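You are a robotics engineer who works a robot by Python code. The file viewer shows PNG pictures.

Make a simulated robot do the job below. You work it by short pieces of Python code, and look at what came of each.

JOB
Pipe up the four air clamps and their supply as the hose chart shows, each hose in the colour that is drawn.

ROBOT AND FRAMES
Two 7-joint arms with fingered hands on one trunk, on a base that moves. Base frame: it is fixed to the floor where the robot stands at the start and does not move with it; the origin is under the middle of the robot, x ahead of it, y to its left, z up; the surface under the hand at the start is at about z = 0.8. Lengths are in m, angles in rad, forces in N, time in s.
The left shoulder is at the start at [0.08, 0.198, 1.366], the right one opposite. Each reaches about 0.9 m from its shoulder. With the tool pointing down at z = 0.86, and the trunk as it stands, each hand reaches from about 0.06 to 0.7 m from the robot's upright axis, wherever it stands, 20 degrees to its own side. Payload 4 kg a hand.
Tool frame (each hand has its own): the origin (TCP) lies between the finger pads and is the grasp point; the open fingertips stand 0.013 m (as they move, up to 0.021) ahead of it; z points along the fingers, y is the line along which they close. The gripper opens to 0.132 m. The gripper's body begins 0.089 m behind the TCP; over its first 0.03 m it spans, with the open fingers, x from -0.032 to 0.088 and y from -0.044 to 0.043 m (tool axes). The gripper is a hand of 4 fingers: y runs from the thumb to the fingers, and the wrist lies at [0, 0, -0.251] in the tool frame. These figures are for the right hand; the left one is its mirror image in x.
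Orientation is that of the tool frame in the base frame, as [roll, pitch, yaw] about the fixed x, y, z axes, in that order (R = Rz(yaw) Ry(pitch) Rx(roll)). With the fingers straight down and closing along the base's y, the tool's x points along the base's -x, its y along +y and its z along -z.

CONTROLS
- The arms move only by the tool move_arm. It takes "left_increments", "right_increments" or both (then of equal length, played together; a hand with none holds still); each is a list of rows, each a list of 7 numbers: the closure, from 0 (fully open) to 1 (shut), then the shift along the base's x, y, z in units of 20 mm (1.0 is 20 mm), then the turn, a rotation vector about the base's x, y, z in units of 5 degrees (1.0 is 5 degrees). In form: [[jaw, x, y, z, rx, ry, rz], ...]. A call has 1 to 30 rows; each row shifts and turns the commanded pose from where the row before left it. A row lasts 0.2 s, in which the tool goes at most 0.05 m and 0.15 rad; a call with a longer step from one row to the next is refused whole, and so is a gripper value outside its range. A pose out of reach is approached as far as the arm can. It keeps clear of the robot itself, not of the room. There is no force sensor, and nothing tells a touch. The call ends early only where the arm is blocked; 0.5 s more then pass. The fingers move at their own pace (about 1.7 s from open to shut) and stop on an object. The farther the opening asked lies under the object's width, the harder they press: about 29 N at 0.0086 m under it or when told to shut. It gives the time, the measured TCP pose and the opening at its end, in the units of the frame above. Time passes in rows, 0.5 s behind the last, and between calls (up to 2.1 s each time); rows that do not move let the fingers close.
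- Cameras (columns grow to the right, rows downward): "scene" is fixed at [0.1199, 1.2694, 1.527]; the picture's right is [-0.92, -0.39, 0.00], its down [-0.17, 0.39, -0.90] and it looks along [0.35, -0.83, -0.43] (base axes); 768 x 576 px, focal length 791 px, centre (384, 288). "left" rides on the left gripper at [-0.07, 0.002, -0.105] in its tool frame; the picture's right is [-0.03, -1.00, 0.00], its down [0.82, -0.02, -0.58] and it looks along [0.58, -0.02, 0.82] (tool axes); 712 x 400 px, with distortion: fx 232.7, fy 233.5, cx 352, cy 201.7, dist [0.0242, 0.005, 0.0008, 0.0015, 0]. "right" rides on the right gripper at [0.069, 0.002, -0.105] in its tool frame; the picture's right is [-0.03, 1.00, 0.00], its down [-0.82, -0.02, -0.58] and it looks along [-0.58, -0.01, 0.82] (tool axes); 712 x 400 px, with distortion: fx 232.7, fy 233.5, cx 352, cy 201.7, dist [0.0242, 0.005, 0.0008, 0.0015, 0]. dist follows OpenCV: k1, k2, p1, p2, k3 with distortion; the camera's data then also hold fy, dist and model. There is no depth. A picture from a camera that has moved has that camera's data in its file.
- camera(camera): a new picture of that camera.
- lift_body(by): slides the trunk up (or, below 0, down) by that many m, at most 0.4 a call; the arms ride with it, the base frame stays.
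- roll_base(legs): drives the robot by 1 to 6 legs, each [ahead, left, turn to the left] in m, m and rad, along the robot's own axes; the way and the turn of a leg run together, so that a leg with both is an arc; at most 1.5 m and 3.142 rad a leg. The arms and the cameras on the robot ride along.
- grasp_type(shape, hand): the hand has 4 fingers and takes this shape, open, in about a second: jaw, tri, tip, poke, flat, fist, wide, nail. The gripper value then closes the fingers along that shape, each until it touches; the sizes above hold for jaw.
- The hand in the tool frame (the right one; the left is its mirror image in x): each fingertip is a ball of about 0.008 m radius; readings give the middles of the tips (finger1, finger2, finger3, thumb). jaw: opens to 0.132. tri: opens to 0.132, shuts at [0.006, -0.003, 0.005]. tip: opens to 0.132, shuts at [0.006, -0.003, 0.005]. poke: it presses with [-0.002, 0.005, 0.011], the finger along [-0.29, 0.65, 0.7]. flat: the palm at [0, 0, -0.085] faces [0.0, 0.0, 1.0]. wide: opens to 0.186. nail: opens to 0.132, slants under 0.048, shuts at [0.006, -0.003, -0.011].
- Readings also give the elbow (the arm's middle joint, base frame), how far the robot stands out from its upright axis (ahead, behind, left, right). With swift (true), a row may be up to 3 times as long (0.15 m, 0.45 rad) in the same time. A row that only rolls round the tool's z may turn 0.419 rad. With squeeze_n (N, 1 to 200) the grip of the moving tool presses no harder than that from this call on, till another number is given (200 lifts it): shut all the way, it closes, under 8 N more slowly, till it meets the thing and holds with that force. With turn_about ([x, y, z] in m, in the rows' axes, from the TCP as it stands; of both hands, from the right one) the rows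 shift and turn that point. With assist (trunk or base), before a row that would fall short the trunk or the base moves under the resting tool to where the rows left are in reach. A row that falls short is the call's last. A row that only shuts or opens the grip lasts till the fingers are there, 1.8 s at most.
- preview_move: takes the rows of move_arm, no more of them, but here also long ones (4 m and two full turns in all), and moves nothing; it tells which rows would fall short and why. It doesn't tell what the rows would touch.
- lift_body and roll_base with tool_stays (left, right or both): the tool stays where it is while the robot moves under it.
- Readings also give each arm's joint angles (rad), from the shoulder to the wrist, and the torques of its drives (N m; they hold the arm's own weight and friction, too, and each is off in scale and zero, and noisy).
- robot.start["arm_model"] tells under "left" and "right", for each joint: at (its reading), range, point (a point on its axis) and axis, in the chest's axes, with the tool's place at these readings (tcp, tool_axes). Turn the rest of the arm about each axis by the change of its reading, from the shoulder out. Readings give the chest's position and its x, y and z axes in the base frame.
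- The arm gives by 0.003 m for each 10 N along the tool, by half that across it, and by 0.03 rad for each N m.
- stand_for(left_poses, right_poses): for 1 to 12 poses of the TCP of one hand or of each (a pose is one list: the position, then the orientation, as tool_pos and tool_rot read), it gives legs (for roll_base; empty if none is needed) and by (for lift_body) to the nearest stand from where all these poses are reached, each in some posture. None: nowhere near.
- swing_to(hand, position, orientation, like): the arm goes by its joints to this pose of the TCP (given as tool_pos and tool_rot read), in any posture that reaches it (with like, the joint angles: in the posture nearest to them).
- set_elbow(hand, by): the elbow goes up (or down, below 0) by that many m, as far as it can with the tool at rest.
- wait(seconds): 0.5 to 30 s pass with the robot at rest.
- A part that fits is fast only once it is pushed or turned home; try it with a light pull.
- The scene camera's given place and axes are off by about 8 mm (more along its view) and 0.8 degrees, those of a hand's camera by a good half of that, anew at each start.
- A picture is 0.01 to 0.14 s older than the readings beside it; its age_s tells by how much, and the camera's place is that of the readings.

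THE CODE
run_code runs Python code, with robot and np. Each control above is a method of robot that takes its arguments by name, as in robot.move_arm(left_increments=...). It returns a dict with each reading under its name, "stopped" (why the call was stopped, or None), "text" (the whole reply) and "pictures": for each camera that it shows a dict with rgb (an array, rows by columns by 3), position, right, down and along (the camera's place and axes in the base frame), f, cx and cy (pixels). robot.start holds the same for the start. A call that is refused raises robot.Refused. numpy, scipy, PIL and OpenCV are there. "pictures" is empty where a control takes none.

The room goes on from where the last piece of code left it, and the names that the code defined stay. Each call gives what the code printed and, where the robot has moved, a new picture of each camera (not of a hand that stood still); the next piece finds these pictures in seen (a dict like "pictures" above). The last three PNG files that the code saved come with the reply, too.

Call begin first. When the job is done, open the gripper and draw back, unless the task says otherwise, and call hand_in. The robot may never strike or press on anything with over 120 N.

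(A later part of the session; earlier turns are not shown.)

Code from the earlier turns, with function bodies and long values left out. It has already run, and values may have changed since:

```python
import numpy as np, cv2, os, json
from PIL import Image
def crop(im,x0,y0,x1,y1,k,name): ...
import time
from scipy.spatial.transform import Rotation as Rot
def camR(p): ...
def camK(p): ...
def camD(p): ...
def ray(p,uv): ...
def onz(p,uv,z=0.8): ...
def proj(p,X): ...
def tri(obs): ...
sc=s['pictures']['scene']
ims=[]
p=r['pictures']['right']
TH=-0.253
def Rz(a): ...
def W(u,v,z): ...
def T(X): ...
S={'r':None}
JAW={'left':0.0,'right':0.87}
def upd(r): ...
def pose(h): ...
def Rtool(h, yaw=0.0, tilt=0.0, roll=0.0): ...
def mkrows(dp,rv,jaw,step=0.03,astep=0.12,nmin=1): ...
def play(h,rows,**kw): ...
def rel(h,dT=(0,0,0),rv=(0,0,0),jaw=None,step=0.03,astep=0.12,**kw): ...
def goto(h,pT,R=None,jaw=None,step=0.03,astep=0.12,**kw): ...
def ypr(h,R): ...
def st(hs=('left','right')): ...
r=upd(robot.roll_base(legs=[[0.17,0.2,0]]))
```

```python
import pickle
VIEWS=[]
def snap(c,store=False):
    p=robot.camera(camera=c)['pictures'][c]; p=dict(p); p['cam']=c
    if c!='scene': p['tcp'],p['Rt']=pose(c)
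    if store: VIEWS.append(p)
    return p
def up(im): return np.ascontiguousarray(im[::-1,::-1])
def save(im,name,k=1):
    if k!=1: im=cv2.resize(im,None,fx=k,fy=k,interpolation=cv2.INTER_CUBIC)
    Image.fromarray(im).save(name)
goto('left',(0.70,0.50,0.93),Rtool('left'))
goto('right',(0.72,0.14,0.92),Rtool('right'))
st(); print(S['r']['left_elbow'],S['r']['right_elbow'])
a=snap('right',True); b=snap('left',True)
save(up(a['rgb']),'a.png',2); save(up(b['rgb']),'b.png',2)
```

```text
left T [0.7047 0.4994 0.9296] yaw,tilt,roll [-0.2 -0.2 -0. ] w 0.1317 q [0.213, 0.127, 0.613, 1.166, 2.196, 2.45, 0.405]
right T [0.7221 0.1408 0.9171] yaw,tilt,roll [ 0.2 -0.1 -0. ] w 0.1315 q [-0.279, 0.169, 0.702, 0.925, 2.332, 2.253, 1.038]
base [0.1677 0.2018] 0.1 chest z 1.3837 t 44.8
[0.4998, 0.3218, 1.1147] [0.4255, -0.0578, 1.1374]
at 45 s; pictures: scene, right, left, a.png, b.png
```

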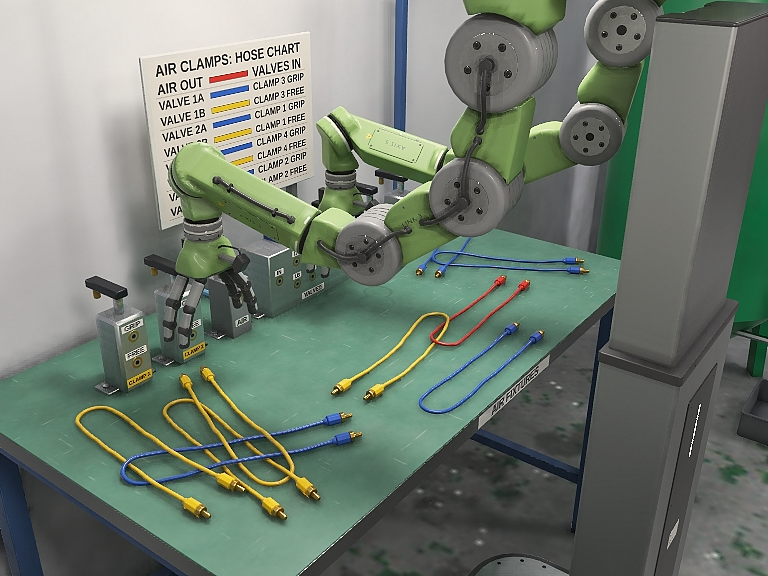

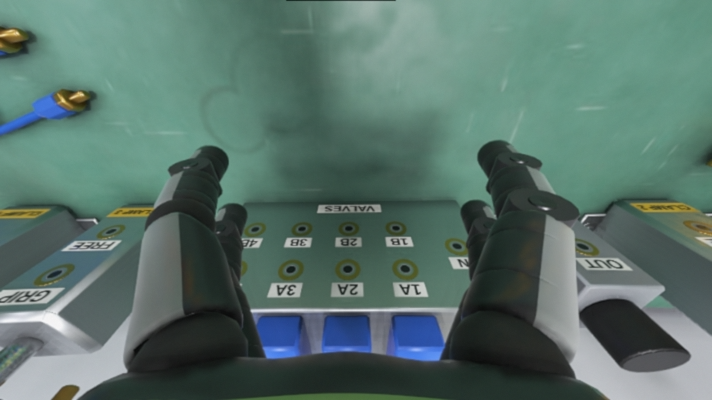

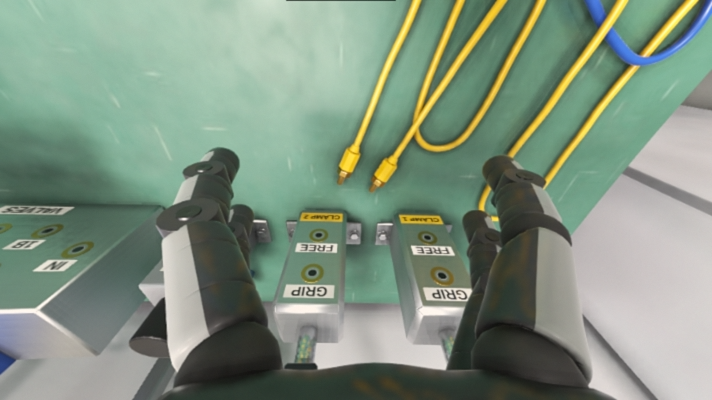

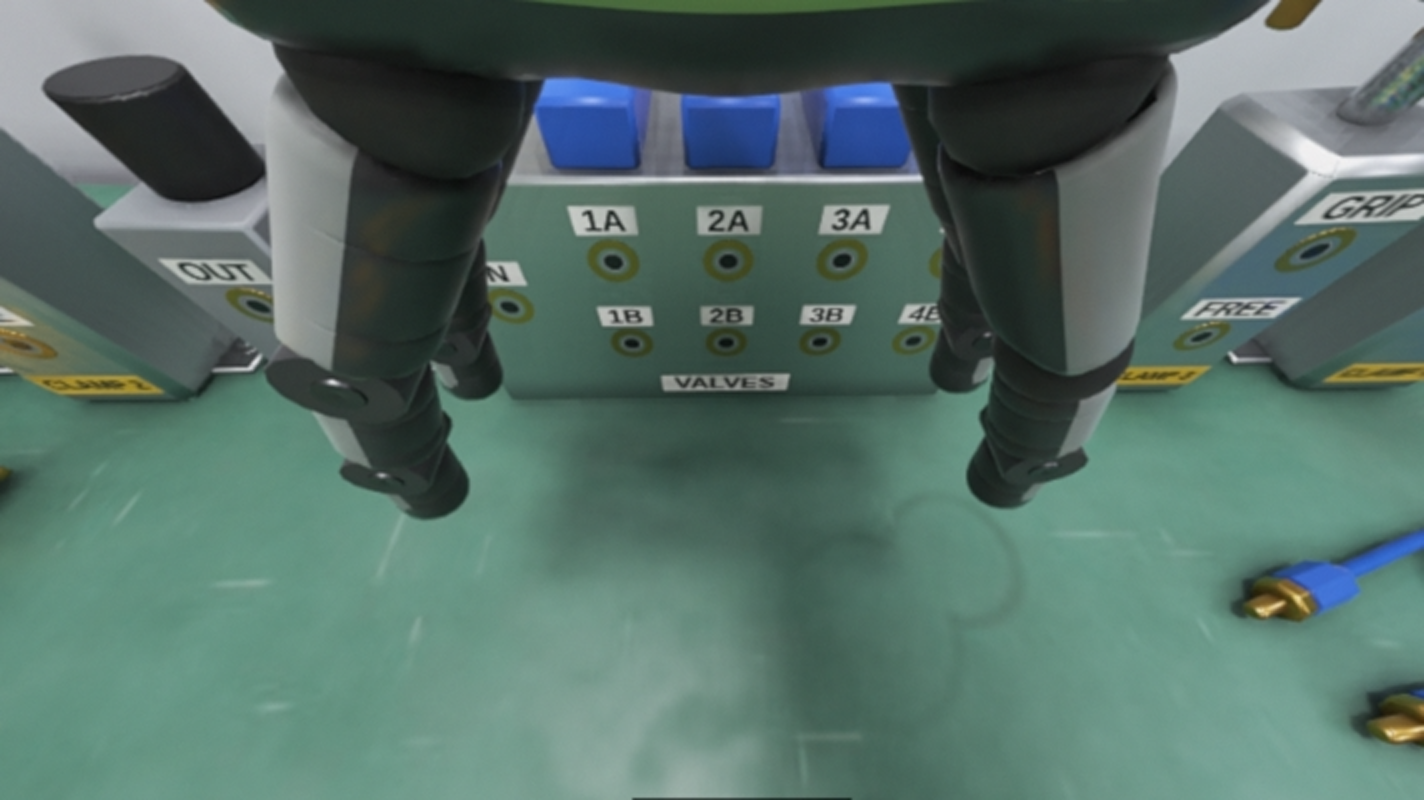

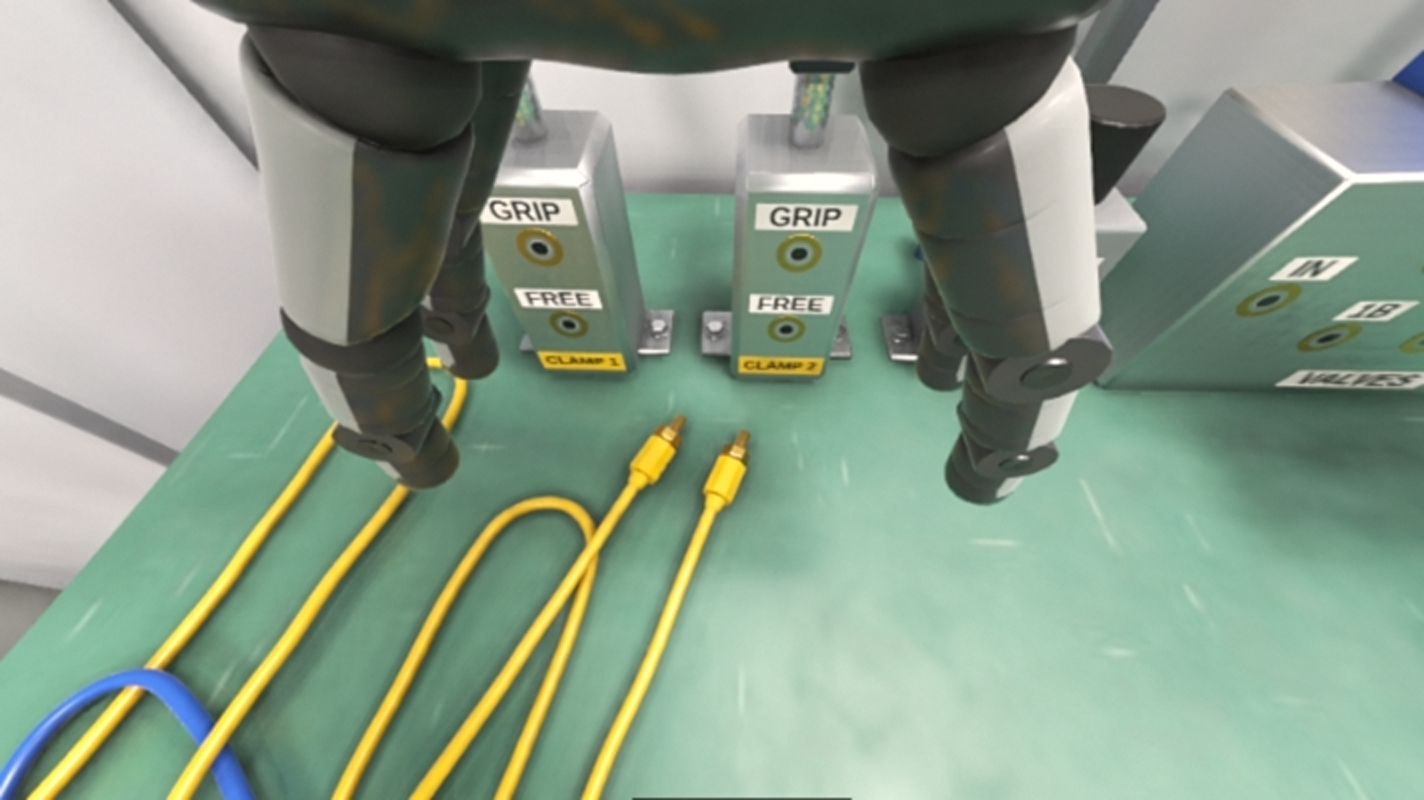

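```python
def onu(p,uv,u):
    d=T(ray(p,uv)); o=T(p['position']); return o+d*(u-o[0])/d[0]
def inv(uv,k=2): # pixel in enlarged upright picture -> raw
    return (711-((uv[0]+.5)/k-.5),399-((uv[1]+.5)/k-.5))
PX={'1A':(a,(613,261)),'2A':(a,(728,261)),'3A':(a,(842,260)),'1B':(a,(632,343)),'2B':(a,(725,342)),'3B':(a,(820,342)),'4B':(a,(914,341)),'IN':(a,(509,307)),'OUT':(a,(256,306)),'C3G':(a,(1314,250)),'C3F':(a,(1202,336)),
'C1G':(b,(539,248)),'C1F':(b,(568,324)),'C2G':(b,(798,253)),'C2F':(b,(786,329))}
SC={'1A':(296.3,261),'2A':(311.5,254),'3A':(326.5,247),'4A':(340.5,240.5),'1B':(297,283.5),'2B':(312,276),'3B':(327,269),'4B':(341,262),'IN':(279,280.7),'OUT':(240,299.3),'C1G':(133.3,336.2),'C1F':(137,362.3),'C2G':(189.6,310),'C2F':(192,335),'C3G':(380,222.7),'C3F':(379.6,243),'C4G':(410,208.5),'C4F':(409.3,228)}
for k,(p,uv) in PX.items():
    X,e=tri([(p,inv(uv)),(sc,SC[k])]); print(k,T(X),np.round(e,1).ravel())
for k in ['4A','C4G','C4F']: print(k,onu(sc,SC[k],0.834))
plan_r=[((0.70,0.20,0.90),(0,20,0)),((0.70,0.06,0.90),(25,10,0)),((0.70,0.22,0.93),(-25,10,0)),((0.62,0.14,0.92),(0,25,0)),((0.72,0.04,0.93),(0,0,15)),((0.72,-0.13,0.92),(0,0,0)),((0.68,-0.10,0.91),(0,25,0)),((0.70,-0.05,0.92),(-25,10,0))]
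for pT,o in plan_r:
    goto('right',pT,Rtool('right',*o)); upd(robot.wait(seconds=0.5)); snap('right',True); st('right')
```

```text
1A [0.8383 0.1905 0.8813] [1.4 7.1 1.8 2.6]
2A [0.846  0.1352 0.8756] [1.1 7.8 2.1 2.9]
3A [0.8557 0.0751 0.8687] [1.1 8.5 2.6 3.1]
1B [0.8355 0.1905 0.83  ] [2.4 8.1 3.2 3.2]
2B [0.8395 0.1383 0.8267] [2.7 8.9 3.8 3.3]
3B [0.8436 0.0831 0.8224] [3.6 9.5 4.5 3.2]
4B [0.847  0.028  0.8196] [ 5.5 10.4  5.6  2.9]
IN [0.8326 0.247  0.8588] [2.1 7.3 2.3 2.9]
OUT [0.8258 0.36   0.8647] [2.8 6.1 1.7 2.5]
C3G [0.6751 0.1173 0.9964] [130.1 -41.2   3.4  -5.2]
C3F [ 0.7872 -0.0412  0.8731] [30.1  3.4  7.2 -3.5]
C1G [0.8332 0.5929 0.8858] [1.  4.6 1.5 2.2]
C1F [0.8318 0.5926 0.8349] [1.6 5.  2.5 2.6]
C2G [0.8485 0.4598 0.8755] [0.9 5.7 2.2 2.5]
C2F [0.8399 0.4635 0.8283] [2.7 6.5 4.  2.7]
4A [0.834  0.0616 0.892 ]
C4G [ 0.834  -0.1938  0.8926]
C4F [ 0.834  -0.1921  0.8435]
right T [0.6989 0.1992 0.9019] yaw,tilt,roll [-0.1 19.8  0.3] w 0.1315 q [-0.492, -0.091, 0.642, 1.314, 2.377, 1.887, 1.445]
base [0.1677 0.2018] 0.1 chest z 1.3765 t 46.4
right T [0.6964 0.0612 0.9009] yaw,tilt,roll [24.7 10.5 -0.2] w 0.1315 q [-0.087, -0.157, 0.78, 1.265, 2.471, 2.122, 0.513]
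base [0.1677 0.2018] 0.1 chest z 1.3697 t 48.4
right T [0.702  0.2207 0.9305] yaw,tilt,roll [-24.8   9.7  -0.1] w 0.1315 q [-0.515, 0.157, 0.63, 1.127, 2.168, 2.279, 1.651]
base [0.1677 0.2018] 0.1 chest z 1.3694 t 51.1
right T [0.6212 0.1389 0.9164] yaw,tilt,roll [ 0.3 24.8 -0. ] w 0.1315 q [-0.464, -0.454, 0.672, 1.744, 2.34, 1.906, 1.386]
base [0.1677 0.2018] 0.1 chest z 1.3694 t 53.0
right T [0.7217 0.0384 0.9331] yaw,tilt,roll [-0.3  0.1 15.2] w 0.1315 q [0.073, 0.105, 0.74, 1.04, 2.499, 2.414, 0.672]
base [0.1677 0.2018] 0.1 chest z 1.3695 t 55.5
right T [ 0.7184 -0.1271  0.9179] yaw,tilt,roll [-0.1 -0.1  0.1] w 0.1315 q [0.284, 0.145, 0.749, 0.929, 2.309, 2.293, 0.457]
base [0.1677 0.2018] 0.1 chest z 1.3733 t 58.3
right T [ 0.6799 -0.1007  0.909 ] yaw,tilt,roll [ 0.2 25.1 -0.2] w 0.1315 q [0.323, -0.34, 0.703, 1.571, 2.698, 1.829, 0.693]
base [0.1677 0.2018] 0.1 chest z 1.3678 t 60.2
right T [ 0.6986 -0.0499  0.9199] yaw,tilt,roll [-25.   10.2  -0.1] w 0.1315 q [0.093, -0.122, 0.77, 1.307, 2.278, 2.238, 1.1]
base [0.1677 0.2018] 0.1 chest z 1.3669 t 62.3
at 62 s; pictures: scene, right
```

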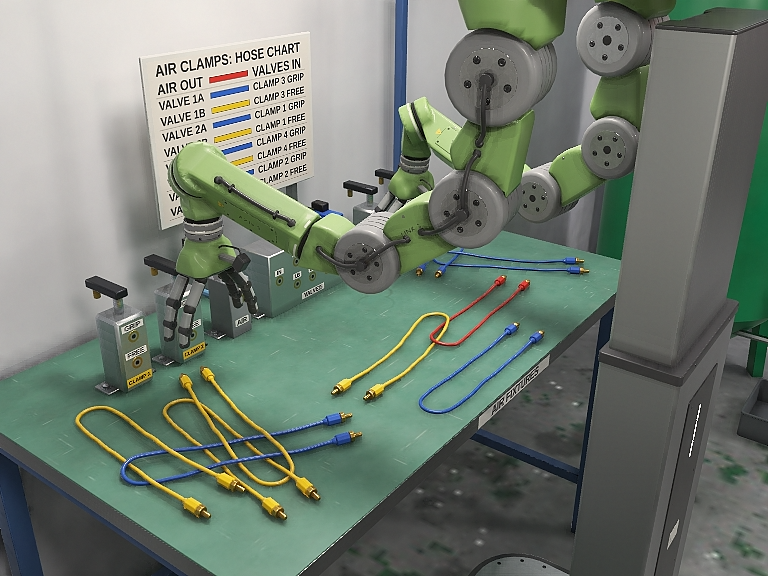

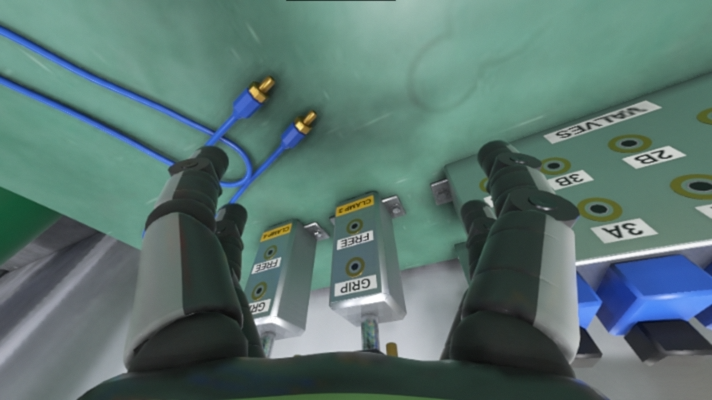

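```python
goto('right',(0.62,-0.12,0.97),Rtool('right'))
plan_l=[((0.69,0.54,0.91),(0,22,0)),((0.70,0.45,0.92),(25,10,0)),((0.70,0.56,0.92),(-25,10,0)),((0.72,0.37,0.93),(0,0,-15)),((0.62,0.42,0.92),(0,25,0)),((0.70,0.33,0.91),(-25,10,0)),((0.70,0.22,0.91),(0,15,0)),((0.70,0.25,0.92),(25,10,0))]
for pT,o in plan_l:
    goto('left',pT,Rtool('left',*o)); upd(robot.wait(seconds=0.5)); snap('left',True)
st()
def rectify(p,O,ex,ey,w,h,res):
    # O: table-frame point at picture centre; ex, ey: table-frame directions of columns and rows
    xs=(np.arange(w)-(w-1)/2)*res; ys=(np.arange(h)-(h-1)/2)*res
    P=np.array(O)+xs[None,:,None]*np.array(ex)+ys[:,None,None]*np.array(ey)
    Pw=P.reshape(-1,3)@Rz(TH).T
    Xc=(Pw-p['position'])@camR(p); zz=np.maximum(Xc[:,2],1e-3); x=Xc[:,0]/zz; y=Xc[:,1]/zz
    k1,k2,p1,p2,k3=camD(p); r2=x*x+y*y; f=1+k1*r2+k2*r2*r2
    xd=x*f+2*p1*x*y+p2*(r2+2*x*x); yd=y*f+p1*(r2+2*y*y)+2*p2*x*y
    K=camK(p); mx=(K[0,0]*xd+K[0,2]); my=(K[1,1]*yd+K[1,2]); mx[Xc[:,2]<1e-3]=-100
    return cv2.remap(p['rgb'],np.clip(mx,-1e4,1e4).reshape(h,w).astype('f4'),np.clip(my,-1e4,1e4).reshape(h,w).astype('f4'),cv2.INTER_CUBIC)
ims=[rectify(p,(0.83,0.2,0.87),(0,-1,0),(0,0,-1),1000,150,0.001) for p in VIEWS]
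save(np.vstack(ims[:9]),'a.png'); save(np.vstack(ims[9:]),'b.png')
```

```text
left T [0.7004 0.2477 0.9208] yaw,tilt,roll [25.1 10.3  0. ] w 0.1317 q [-0.398, 0.148, 0.426, 1.41, 2.119, 2.367, 1.471]
right T [ 0.6208 -0.1208  0.9704] yaw,tilt,roll [-0.4 -0.2  0. ] w 0.1315 q [0.332, -0.363, 1.248, 1.107, 2.046, 2.637, 0.152]
base [0.1677 0.2018] 0.1 chest z 1.3668 t 80.8
at 81 s; pictures: scene, right, left, a.png, b.png
```

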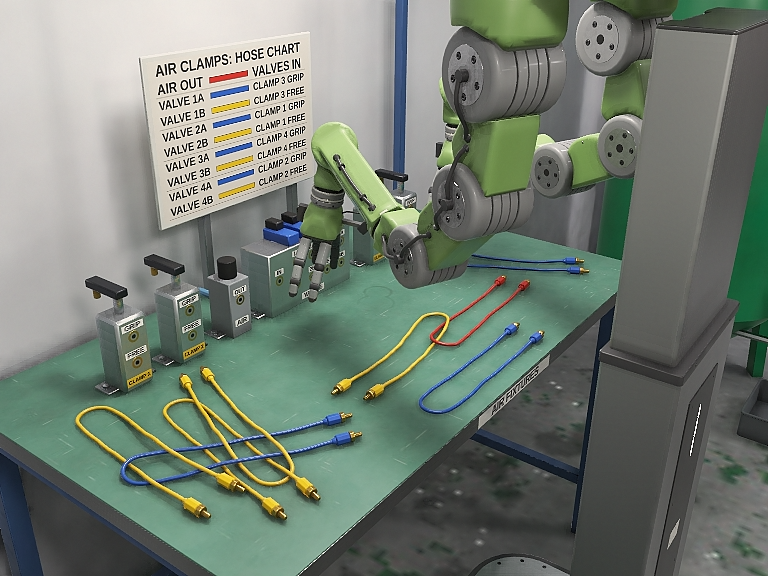

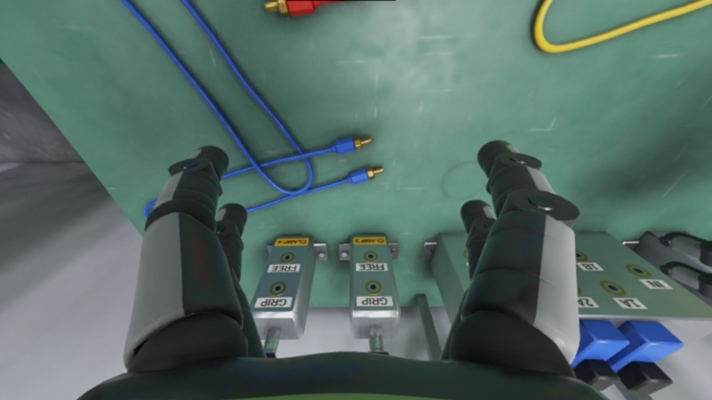

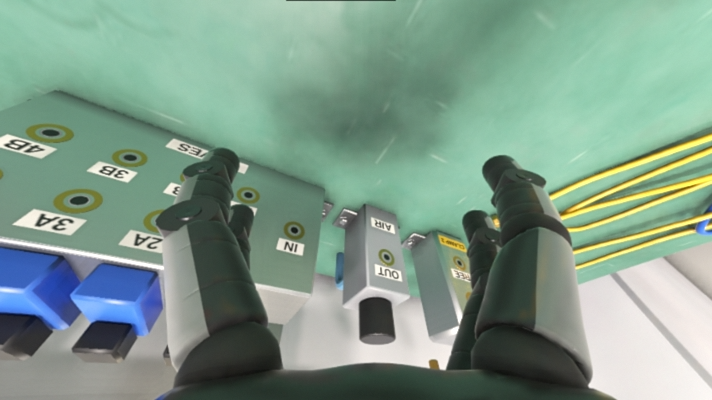

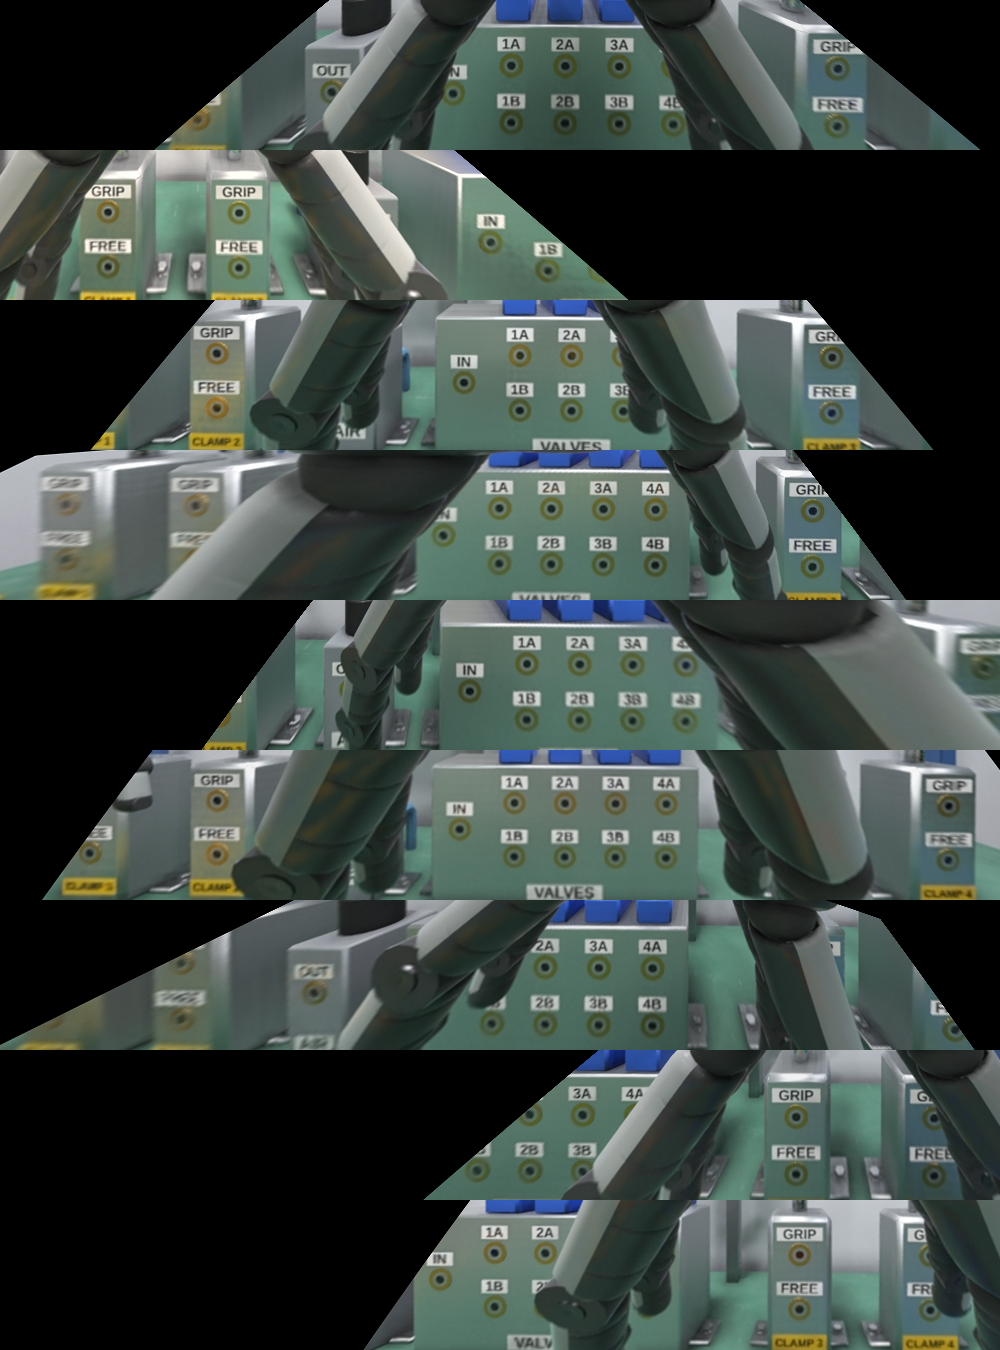

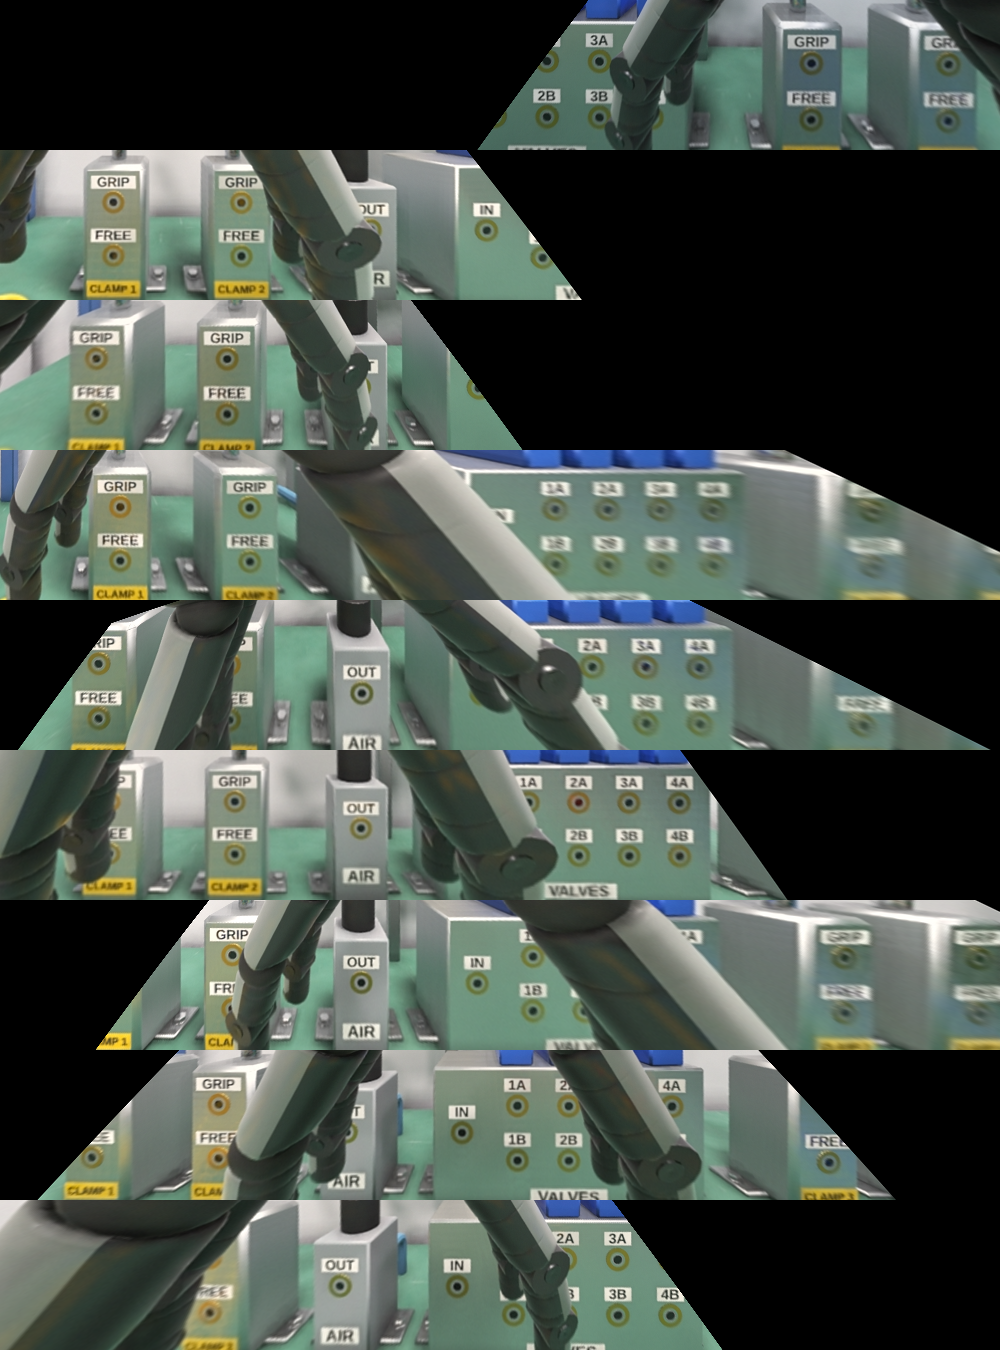

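```python
def fromrect(i,x,y):
    y=y%150
    return proj(VIEWS[i],W(0.83,0.2-(x-499.5)*0.001,0.87-(y-74.5)*0.001))
O={'1A':[(0,511,66),(2,520,355),(3,499,508),(4,527,664),(5,514,803),(8,494,1253),(16,517,1106)],
'C2G':[(1,239,212),(10,241,202),(11,227,359),(12,249,507),(14,235,802)],
'C3G':[(0,838,68),(3,813,511),(7,796,1117),(8,799,1255),(9,811,63)],
'C4F':[(5,948,860),(8,930,1310),(9,947,122)],'OUT':[(13,362,693),(14,361,828),(15,361,983),(17,340,1286)]}
for k,l in O.items():
    X,e=tri([(VIEWS[i],fromrect(i,x,y)) for i,x,y in l]); print(k,T(X),np.round(e,1).ravel())
```

```text
1A [0.8089 0.1828 0.8971] [-0.   1.5  1.5 -0.3 -0.2  0.1  1.4  1.5  0.2 -0.4  1.7 -1.3 -3.3 -1. ]
C2G [0.8094 0.4643 0.8989] [-0.1  0.4 -0.6 -1.  -2.4  0.2 -0.1 -0.6  2.2  0.5]
C3G [ 0.8063 -0.0996  0.8963] [ 1.5  0.4 -5.   0.4  1.  -0.2 -0.2 -1.   0.4  0.1]
C4F [ 0.8041 -0.2172  0.8472] [-0.7  0.4  0.3 -1.2  0.3  0.7]
OUT [0.8081 0.3433 0.875 ] [-1.3  0.5 -0.6  0.3  1.9 -1.8 -0.3  0. ]
at 81 s; pictures: none, as the robot has not moved
```

```python
from scipy.optimize import least_squares
zA,zB=0.897,0.847
PORT={'C1G':(0.809,0.584,zA),'C1F':(0.809,0.584,zB),'C2G':(0.809,0.464,zA),'C2F':(0.809,0.464,zB),'OUT':(0.808,0.343,0.875),'IN':(0.808,0.235,0.872),
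'C3G':(0.806,-0.098,zA),'C3F':(0.806,-0.098,zB),'C4G':(0.805,-0.217,zA),'C4F':(0.805,-0.217,zB)}
for i in range(4):
    PORT['%dA'%(i+1)]=(0.808,0.183-0.048*i,zA); PORT['%dB'%(i+1)]=(0.808,0.183-0.048*i,zB)
PORT={k:np.array(v) for k,v in PORT.items()}
RES=0.00025
def patch(p,X,n=161): return rectify(p,X,(0,-1,0),(0,0,-1),n,n,RES)
def feat(im):
    f=im.astype('f4'); return np.dstack([f[...,1],1.5*((f[...,0]+f[...,1])/2-f[...,2])]).astype('f4')
pt=patch(VIEWS[2],PORT['1B']); save(np.hstack([patch(VIEWS[i],PORT[k]) for i,k in [(2,'1B'),(2,'1A'),(0,'2A'),(10,'C1G'),(13,'OUT'),(15,'OUT')]]),'a.png',1.5)
# radial profile
g=cv2.GaussianBlur(pt[...,1].astype('f4'),(0,0),6); y0,x0=np.unravel_index(g[50:110,50:110].argmin(),(60,60)); y0+=50;x0+=50
yy,xx=np.mgrid[:161,:161]; rr=np.hypot(yy-y0,xx-x0)
prof=np.array([pt[(rr>=r-.5)&(rr<r+.5)].mean(0) for r in range(60)])
print(x0,y0); print(np.c_[np.arange(60)*0.25,prof][::2].round(0))
```

```text
83 76
[[  0.  20.  29.  26.]
 [  0.  19.  29.  26.]
 [  1.  18.  28.  24.]
 [  2.  17.  26.  23.]
 [  2.  20.  29.  26.]
 [  2.  28.  38.  35.]
 [  3.  41.  53.  49.]
 [  4.  59.  73.  67.]
 [  4.  76.  92.  85.]
 [  4.  90. 107.  97.]
 [  5.  95. 113. 100.]
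 [  6.  95. 113.  96.]
 [  6.  91. 109.  86.]
 [  6.  85. 102.  73.]
 [  7.  80.  94.  61.]
 [  8.  77.  89.  51.]
 [  8.  75.  86.  46.]
 [  8.  75.  85.  45.]
 [  9.  75.  87.  48.]
 [ 10.  77.  91.  56.]
 [ 10.  80.  97.  66.]
 [ 10.  84. 104.  78.]
 [ 11.  88. 110.  89.]
 [ 12.  90. 115.  97.]
 [ 12.  92. 117. 102.]
 [ 12.  93. 120. 106.]
 [ 13.  96. 123. 110.]
 [ 14.  99. 125. 114.]
 [ 14. 101. 127. 116.]
 [ 14. 100. 125. 114.]]
at 81 s; pictures: a.png
```

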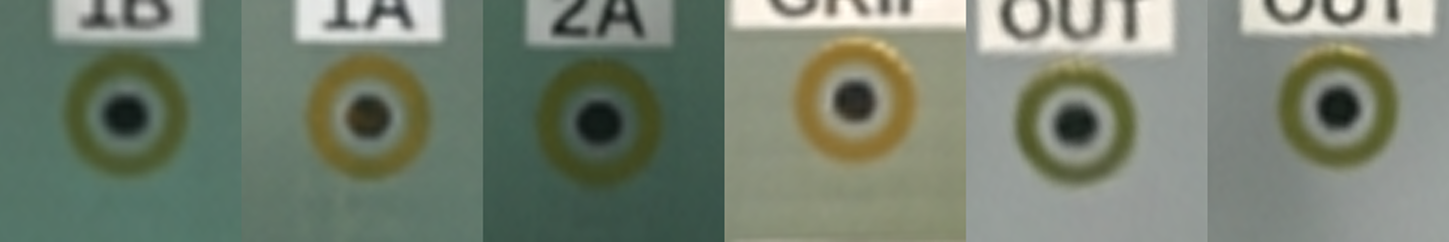

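```python
n=2*44+1; yy,xx=np.mgrid[:n,:n]; rr=np.hypot(yy-44,xx-44)
TPL=np.dstack([np.interp(rr,np.arange(60),prof[:,c]) for c in range(3)]).astype('f4')
TF=feat(TPL)
def subpix(m):
    y,x=np.unravel_index(m.argmax(),m.shape); dx=dy=0
    if 0<x<m.shape[1]-1: dx=.5*(m[y,x-1]-m[y,x+1])/(m[y,x-1]-2*m[y,x]+m[y,x+1])
    if 0<y<m.shape[0]-1: dy=.5*(m[y-1,x]-m[y+1,x])/(m[y-1,x]-2*m[y,x]+m[y+1,x])
    return x+dx,y+dy,m[y,x]
def findport(p,X,srch=40):
    N=89+2*srch; im=patch(p,X,N)
    if (im.sum(2)==0).mean()>0.02: return None
    f=feat(im); m=cv2.matchTemplate(f,TF,cv2.TM_CCOEFF_NORMED); x,y,sc_=subpix(m)
    # refine on the dot alone
    t=np.ascontiguousarray(TF[44-21:44+22,44-21:44+22,0]); m2=cv2.matchTemplate(np.ascontiguousarray(f[...,0]),t,cv2.TM_CCOEFF_NORMED)
    xi,yi=int(round(x))+23,int(round(y))+23; w=m2[yi-5:yi+6,xi-5:xi+6]; x2,y2,s2=subpix(w); x2+=xi-5-23; y2+=yi-5-23
    Xf=np.array(X)+np.array([0,-(x2-srch),-(y2-srch)])*RES
    return Xf,sc_,s2
def mount(p):
    Rt=p['Rt']; return Rt.T@(p['position']-p['tcp']), Rt.T@camR(p)
for c in ['left','right']:
    m=[mount(p) for p in VIEWS if p['cam']==c]
    print(c,np.mean([x[0] for x in m],0),np.std([x[0] for x in m],0),Rot.from_matrix([x[1] for x in m]).as_rotvec().std(0))
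OBS=[]
for i,p in enumerate(VIEWS):
    l=[]
    for k,X in PORT.items():
        d=T(p['position'])-X
        if -d[0]/np.linalg.norm(d)<0.4: continue
        r=findport(p,X)
        if r and r[1]>0.8 and r[2]>0.9: OBS.append((i,k,proj(p,W(*r[0])))); l.append(k)
    print(i,p['cam'],l)
```

```text
left [-0.0696  0.0021 -0.1049] [0.0007 0.0005 0.0009] [0.0013 0.0018 0.001 ]
right [ 0.0695  0.002  -0.1049] [0.001  0.0008 0.0007] [0.0013 0.0015 0.0015]
0 right ['C3G', 'C3F', '1A', '1B', '2A', '2B', '3A', '3B', '4B']
1 left ['C1G', 'C1F', 'C2G', 'C2F', 'IN']
2 right ['C2G', 'C2F', 'IN', 'C3F', '1A', '1B', '2A', '2B']
3 right ['IN', 'C3F', '1A', '1B', '2A', '2B', '3A', '3B', '4A', '4B']
4 right ['IN', '1A', '1B', '2A', '2B', '3A', '3B', '4A', '4B']
5 right ['C2G', 'C2F', 'IN', 'C4G', 'C4F', '1A', '1B', '2A', '2B', '3A', '3B', '4A', '4B']
6 right ['1B', '2A', '2B', '3A', '3B', '4A', '4B']
7 right ['C3G', 'C3F', 'C4F', '2B', '3A']
8 right ['C3G', 'C3F', '1A', '1B', '2A']
9 right ['C3G', 'C3F', 'C4G', 'C4F', '2B', '3A', '3B']
10 left ['C1G', 'C1F', 'C2G', 'C2F', 'IN']
11 left ['C1G', 'C1F', 'C2G', 'C2F']
12 left ['C1G', 'C1F', 'C2G', 'C2F', '1A']
13 left ['C1F', 'OUT', '2A', '3A']
14 left ['C2G', 'C2F', 'OUT', '2A', '2B', '3A', '3B', '4B']
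15 left ['OUT', 'IN', '1A', '1B']
16 left ['C2G', 'IN', '1A', '1B', '2A', '2B']
17 left ['C2F', 'OUT', 'IN', '1B', '3B']
at 81 s; pictures: none, as the robot has not moved
```

```python
NOM={}
for c in ['left','right']:
    m=[mount(p) for p in VIEWS if p['cam']==c]
    NOM[c]=(np.mean([x[0] for x in m],0),Rot.from_matrix([x[1] for x in m]).mean().as_matrix())
def toolest(p):
    t,Rm=NOM[p['cam']]; R2=p.get('R0',camR(p))@Rm.T
    R=Rot.from_matrix([R2,p['Rt']]).mean().as_matrix()
    return (p['tcp']+p.get('pos0',p['position'])-R@t)/2,R
def setcam(p,pos,R):
    q=dict(p); q.setdefault('pos0',np.array(p['position'])); q.setdefault('R0',camR(p)); q['position']=pos; q['right'],q['down'],q['along']=R.T; return q
def rv(v): return Rot.from_rotvec(v).as_matrix()
keys=list(PORT); TE=[toolest(p) for p in VIEWS]
def unpack(x):
    M={'left':x[0:6],'right':x[6:12]}; P=x[12:12+3*len(keys)].reshape(-1,3); V=x[12+3*len(keys):].reshape(-1,6); return M,P,V
def camof(i,M,V):
    p=VIEWS[i]; t,Rm=NOM[p['cam']]; m=M[p['cam']]; tp,R=TE[i]; R=rv(V[i,3:])@R; tp=tp+V[i,:3]
    return setcam(p,tp+R@(t+m[:3]),R@Rm@rv(m[3:]))
def res(x):
    M,P,V=unpack(x); cs=[camof(i,M,V) for i in range(len(TE))]; out=[]
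    for i in range(len(TE)):
        ob=[o for o in OBS if o[0]==i]
        if ob: out.append(((proj(cs[i],P[[keys.index(o[1]) for o in ob]]@Rz(TH).T)-np.array([o[2] for o in ob]))/0.2).ravel())
    out.append((V/np.array([.0004]*3+[.001]*3)).ravel()); out.append(x[:12]/np.array(([.004]*3+[.01]*3)*2))
    return np.concatenate(out)
x0=np.r_[np.zeros(12),np.array([PORT[k] for k in keys]).ravel(),np.zeros(6*len(TE))]
t0=time.time(); sol=least_squares(res,x0,loss='soft_l1',x_scale=0.001); print(time.time()-t0)
M,P,V=unpack(sol.x); rr_=res(sol.x)[:2*len(OBS)]*0.2
print('rms px',rr_.std(),abs(rr_).max()); print(M); print('V std',V.std(0))
cov=np.linalg.inv(sol.jac.T@sol.jac); sd=np.sqrt(np.diag(cov)); print(sd[:12])
for j,k in enumerate(keys): print(k,P[j],sd[12+3*j:15+3*j])
```

```text
21.80414628982544
rms px 0.04850023159434277 0.18754147245437025
{'left': array([-0.0062,  0.0034, -0.004 , -0.0038,  0.0031, -0.0033]), 'right': array([ 0.001 ,  0.0011, -0.0041,  0.0017, -0.0021, -0.0043])}
V std [0.0003 0.0005 0.0003 0.0005 0.0002 0.0004]
[0.0007 0.0006 0.0009 0.0019 0.0013 0.0011 0.0007 0.0006 0.0009 0.0018 0.0013 0.0011]
C1G [0.8078 0.5815 0.9003] [0.0007 0.0006 0.0009]
C1F [0.8079 0.5815 0.8504] [0.0007 0.0006 0.001 ]
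C2G [0.8075 0.4616 0.9004] [0.0005 0.0005 0.0009]
C2F [0.8076 0.4615 0.8503] [0.0005 0.0005 0.0009]
OUT [0.807  0.3415 0.8753] [0.0006 0.0005 0.0009]
IN [0.8068 0.2344 0.8753] [0.0005 0.0005 0.0008]
C3G [ 0.805  -0.0985  0.9002] [0.0007 0.0006 0.0009]
C3F [ 0.8052 -0.0986  0.8502] [0.0007 0.0006 0.0009]
C4G [ 0.8037 -0.2176  0.9007] [0.0014 0.0015 0.0011]
C4F [ 0.8043 -0.2184  0.8505] [0.0009 0.0008 0.0011]
1A [0.8065 0.1834 0.9003] [0.0005 0.0005 0.0008]
1B [0.8065 0.1834 0.8503] [0.0005 0.0005 0.0008]
2A [0.8063 0.1363 0.9003] [0.0005 0.0005 0.0008]
2B [0.8063 0.1363 0.8503] [0.0005 0.0005 0.0008]
3A [0.8061 0.0893 0.9003] [0.0005 0.0005 0.0008]
3B [0.8061 0.0893 0.8503] [0.0005 0.0005 0.0008]
4A [0.8058 0.0423 0.9003] [0.0006 0.0006 0.0008]
4B [0.8058 0.0423 0.8502] [0.0006 0.0006 0.0008]
at 81 s; pictures: none, as the robot has not moved
```

```python
Pw=P@Rz(TH).T
A=np.polyfit(P[:,1],P[:,0],1); TH=TH-A[0]; print(TH)
PT=T(Pw); UF=float(np.median(PT[:,0])); print(UF)
PORT={k:np.array([UF,PT[j,1],round(PT[j,2]*40)/40+0.0003]) for j,k in enumerate(keys)}
PORT['C4G'][1]=PORT['C4F'][1]=PORT['C3F'][1]-0.12
print(PORT)
CAL={c:(NOM[c][0]+M[c][:3],NOM[c][1]@rv(M[c][3:])) for c in M}
# scene camera
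s0=dict(sc); s0['cam']='scene'
def scam(x): return setcam(s0,s0['position']+x[:3],camR(s0)@rv(x[3:]))
def r2(x): return np.r_[((proj(scam(x),np.array([W(*PORT[k]) for k in SC]))-np.array(list(SC.values())))/0.4).ravel(),x/np.array([.008]*3+[.014]*3)]
so=least_squares(r2,np.zeros(6),x_scale=0.001); print(so.x,r2(so.x)[:-6].std()*.4); SCX=so.x; SCAM=scam(SCX)
def fix(p):
    if p['cam']=='scene': return setcam(p,SCAM['position'],camR(SCAM))
    tp,R=toolest(p); t,Rm=CAL[p['cam']]; q=setcam(p,tp+R@t,R@Rm); q['tp']=tp; q['R']=R; return q
def look(c): return fix(snap(c))
def top(p,u,v,w=0.2,h=0.2,res=0.00025,z=0.808,grid=0.02):
    im=rectify(p,(u,v,z),(0,-1,0),(-1,0,0),int(w/res),int(h/res),res).copy(); H,Wd=im.shape[:2]
    if grid:
        for g in np.arange(np.ceil((v-w/2)/grid),np.floor((v+w/2)/grid)+1)*grid:
            x=int(round((v-g)/res+(Wd-1)/2)); cv2.line(im,(x,0),(x,8),(255,255,255),1); cv2.putText(im,'%.2f'%g,(x-16,20),0,0.4,(255,255,255),1)
            for g2 in np.arange(np.ceil((u-h/2)/grid),np.floor((u+h/2)/grid)+1)*grid:
                y=int(round((u-g2)/res+(H-1)/2)); cv2.drawMarker(im,(x,y),(255,255,255),cv2.MARKER_CROSS,5,1)
        for g in np.arange(np.ceil((u-h/2)/grid),np.floor((u+h/2)/grid)+1)*grid:
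            y=int(round((u-g)/res+(H-1)/2)); cv2.putText(im,'%.2f'%g,(2,y+4),0,0.4,(255,255,255),1)
    return im
goto('left',(0.58,0.38,0.93),Rtool('left'))
goto('left',(0.57,0.38,0.84),Rtool('left'))
upd(robot.wait(seconds=0.5))
L1=look('left'); st(); print(S['r']['left_elbow'])
save(top(L1,0.52,0.38,0.16,0.14,0.00015,grid=0.01),'a.png')
save(top(look('scene'),0.65,0.2,1.4,0.75,0.001,z=0.803,grid=0.1),'b.png')
```

```text
-0.25758144814081424
0.8055936700878236
{'C1G': array([0.8056, 0.5852, 0.9003]), 'C1F': array([0.8056, 0.5852, 0.8503]), 'C2G': array([0.8056, 0.4653, 0.9003]), 'C2F': array([0.8056, 0.4652, 0.8503]), 'OUT': array([0.8056, 0.3452, 0.8753]), 'IN': array([0.8056, 0.2381, 0.8753]), 'C3G': array([ 0.8056, -0.0948,  0.9003]), 'C3F': array([ 0.8056, -0.0949,  0.8503]), 'C4G': array([ 0.8056, -0.2149,  0.9003]), 'C4F': array([ 0.8056, -0.2149,  0.8503]), '1A': array([0.8056, 0.1871, 0.9003]), '1B': array([0.8056, 0.1871, 0.8503]), '2A': array([0.8056, 0.14  , 0.9003]), '2B': array([0.8056, 0.14  , 0.8503]), '3A': array([0.8056, 0.093 , 0.9003]), '3B': array([0.8056, 0.093 , 0.8503]), '4A': array([0.8056, 0.046 , 0.9003]), '4B': array([0.8056, 0.046 , 0.8503])}
[-0.0003  0.0076  0.0045  0.0033  0.0215  0.0013] 0.135457393260593
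left T [0.5688 0.3774 0.8394] yaw,tilt,roll [-0.1  0.2  0. ] w 0.1317 q [-0.082, -0.314, 0.492, 1.627, 2.323, 2.265, 0.826]
right T [ 0.6213 -0.1175  0.9705] yaw,tilt,roll [-0.1 -0.2  0. ] w 0.1315 q [0.332, -0.34, 1.187, 1.143, 2.049, 2.634, 0.155]
base [0.1668 0.2026] 0.3 chest z 1.3742 t 84.5
[0.3533, 0.3224, 1.0553]
at 84 s; pictures: scene, left, a.png, b.png
```

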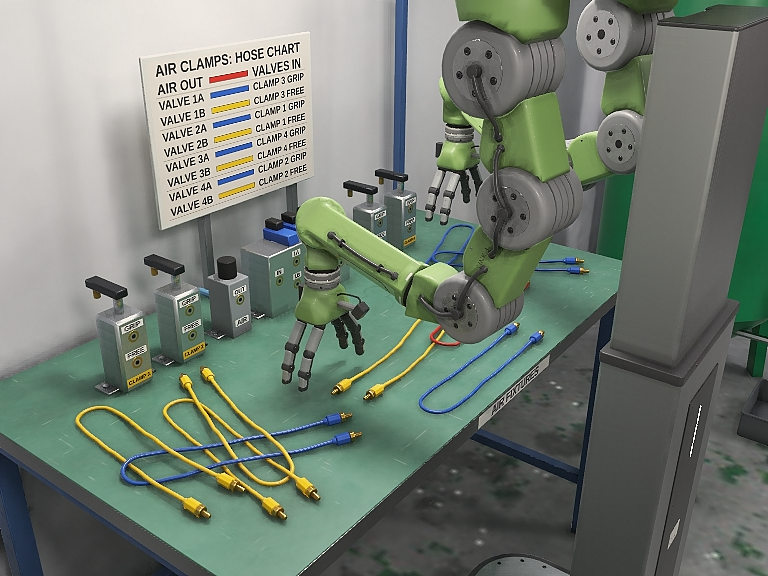

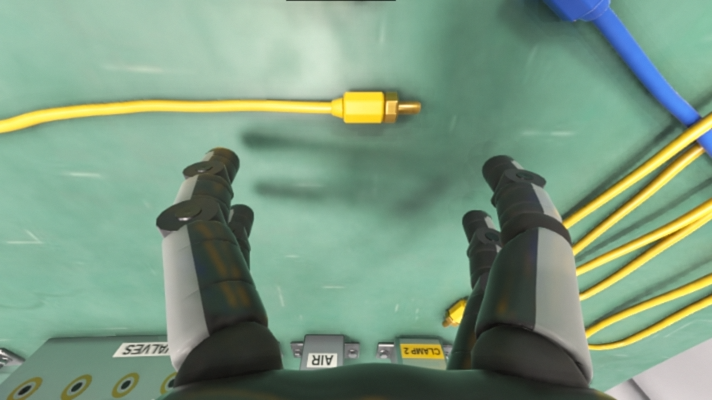

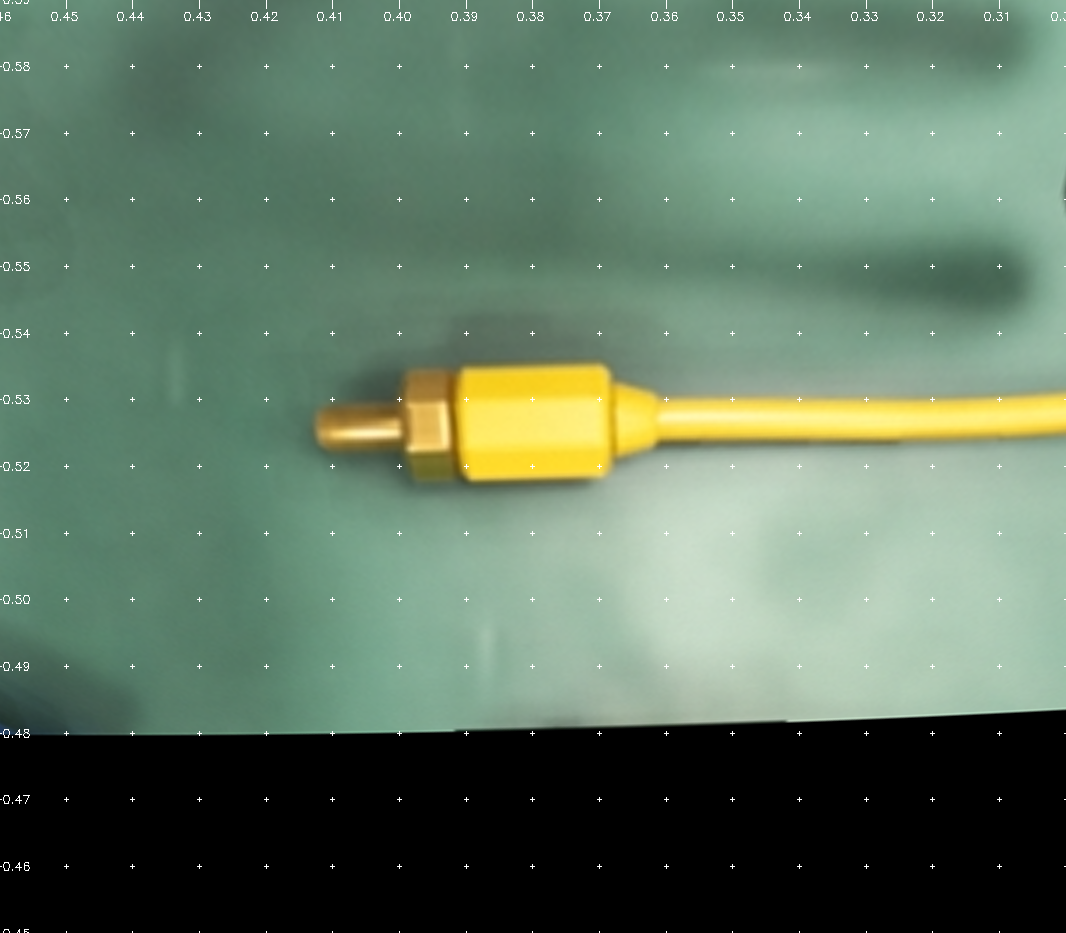

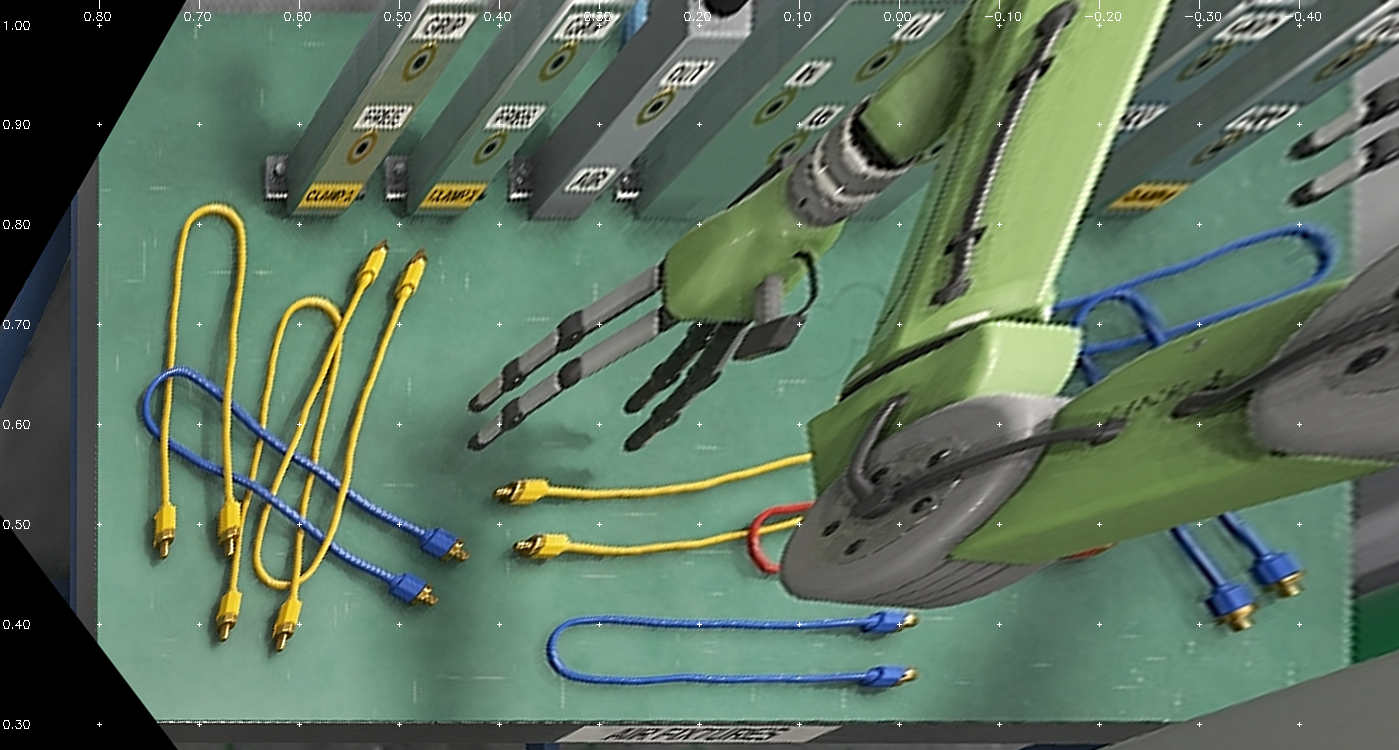

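```python
goto('left',(0.55,0.45,1.0),Rtool('left'))
goto('right',(0.58,-0.2,1.05),Rtool('right',0,-15))
upd(robot.wait(seconds=0.5))
R1=look('right'); L2=look('left'); st()
save(top(R1,0.58,-0.15,0.7,0.6,0.0006,z=0.805,grid=0.05),'a.png')
save(top(L2,0.58,0.5,0.7,0.6,0.0006,z=0.805,grid=0.05),'b.png')
```

```text
left T [0.5524 0.4397 0.9762] yaw,tilt,roll [-0.1  0.1  0. ] w 0.1317 q [0.122, -0.581, 1.054, 1.574, 1.895, 2.806, 0.194]
right T [ 0.5834 -0.1942  1.0463] yaw,tilt,roll [  0.3 -14.   -0. ] w 0.1315 q [0.482, -0.227, 1.656, 0.424, 1.702, 2.88, -0.271]
base [0.1668 0.2026] 0.3 chest z 1.3922 t 88.6
at 89 s; pictures: scene, right, left, a.png, b.png
```

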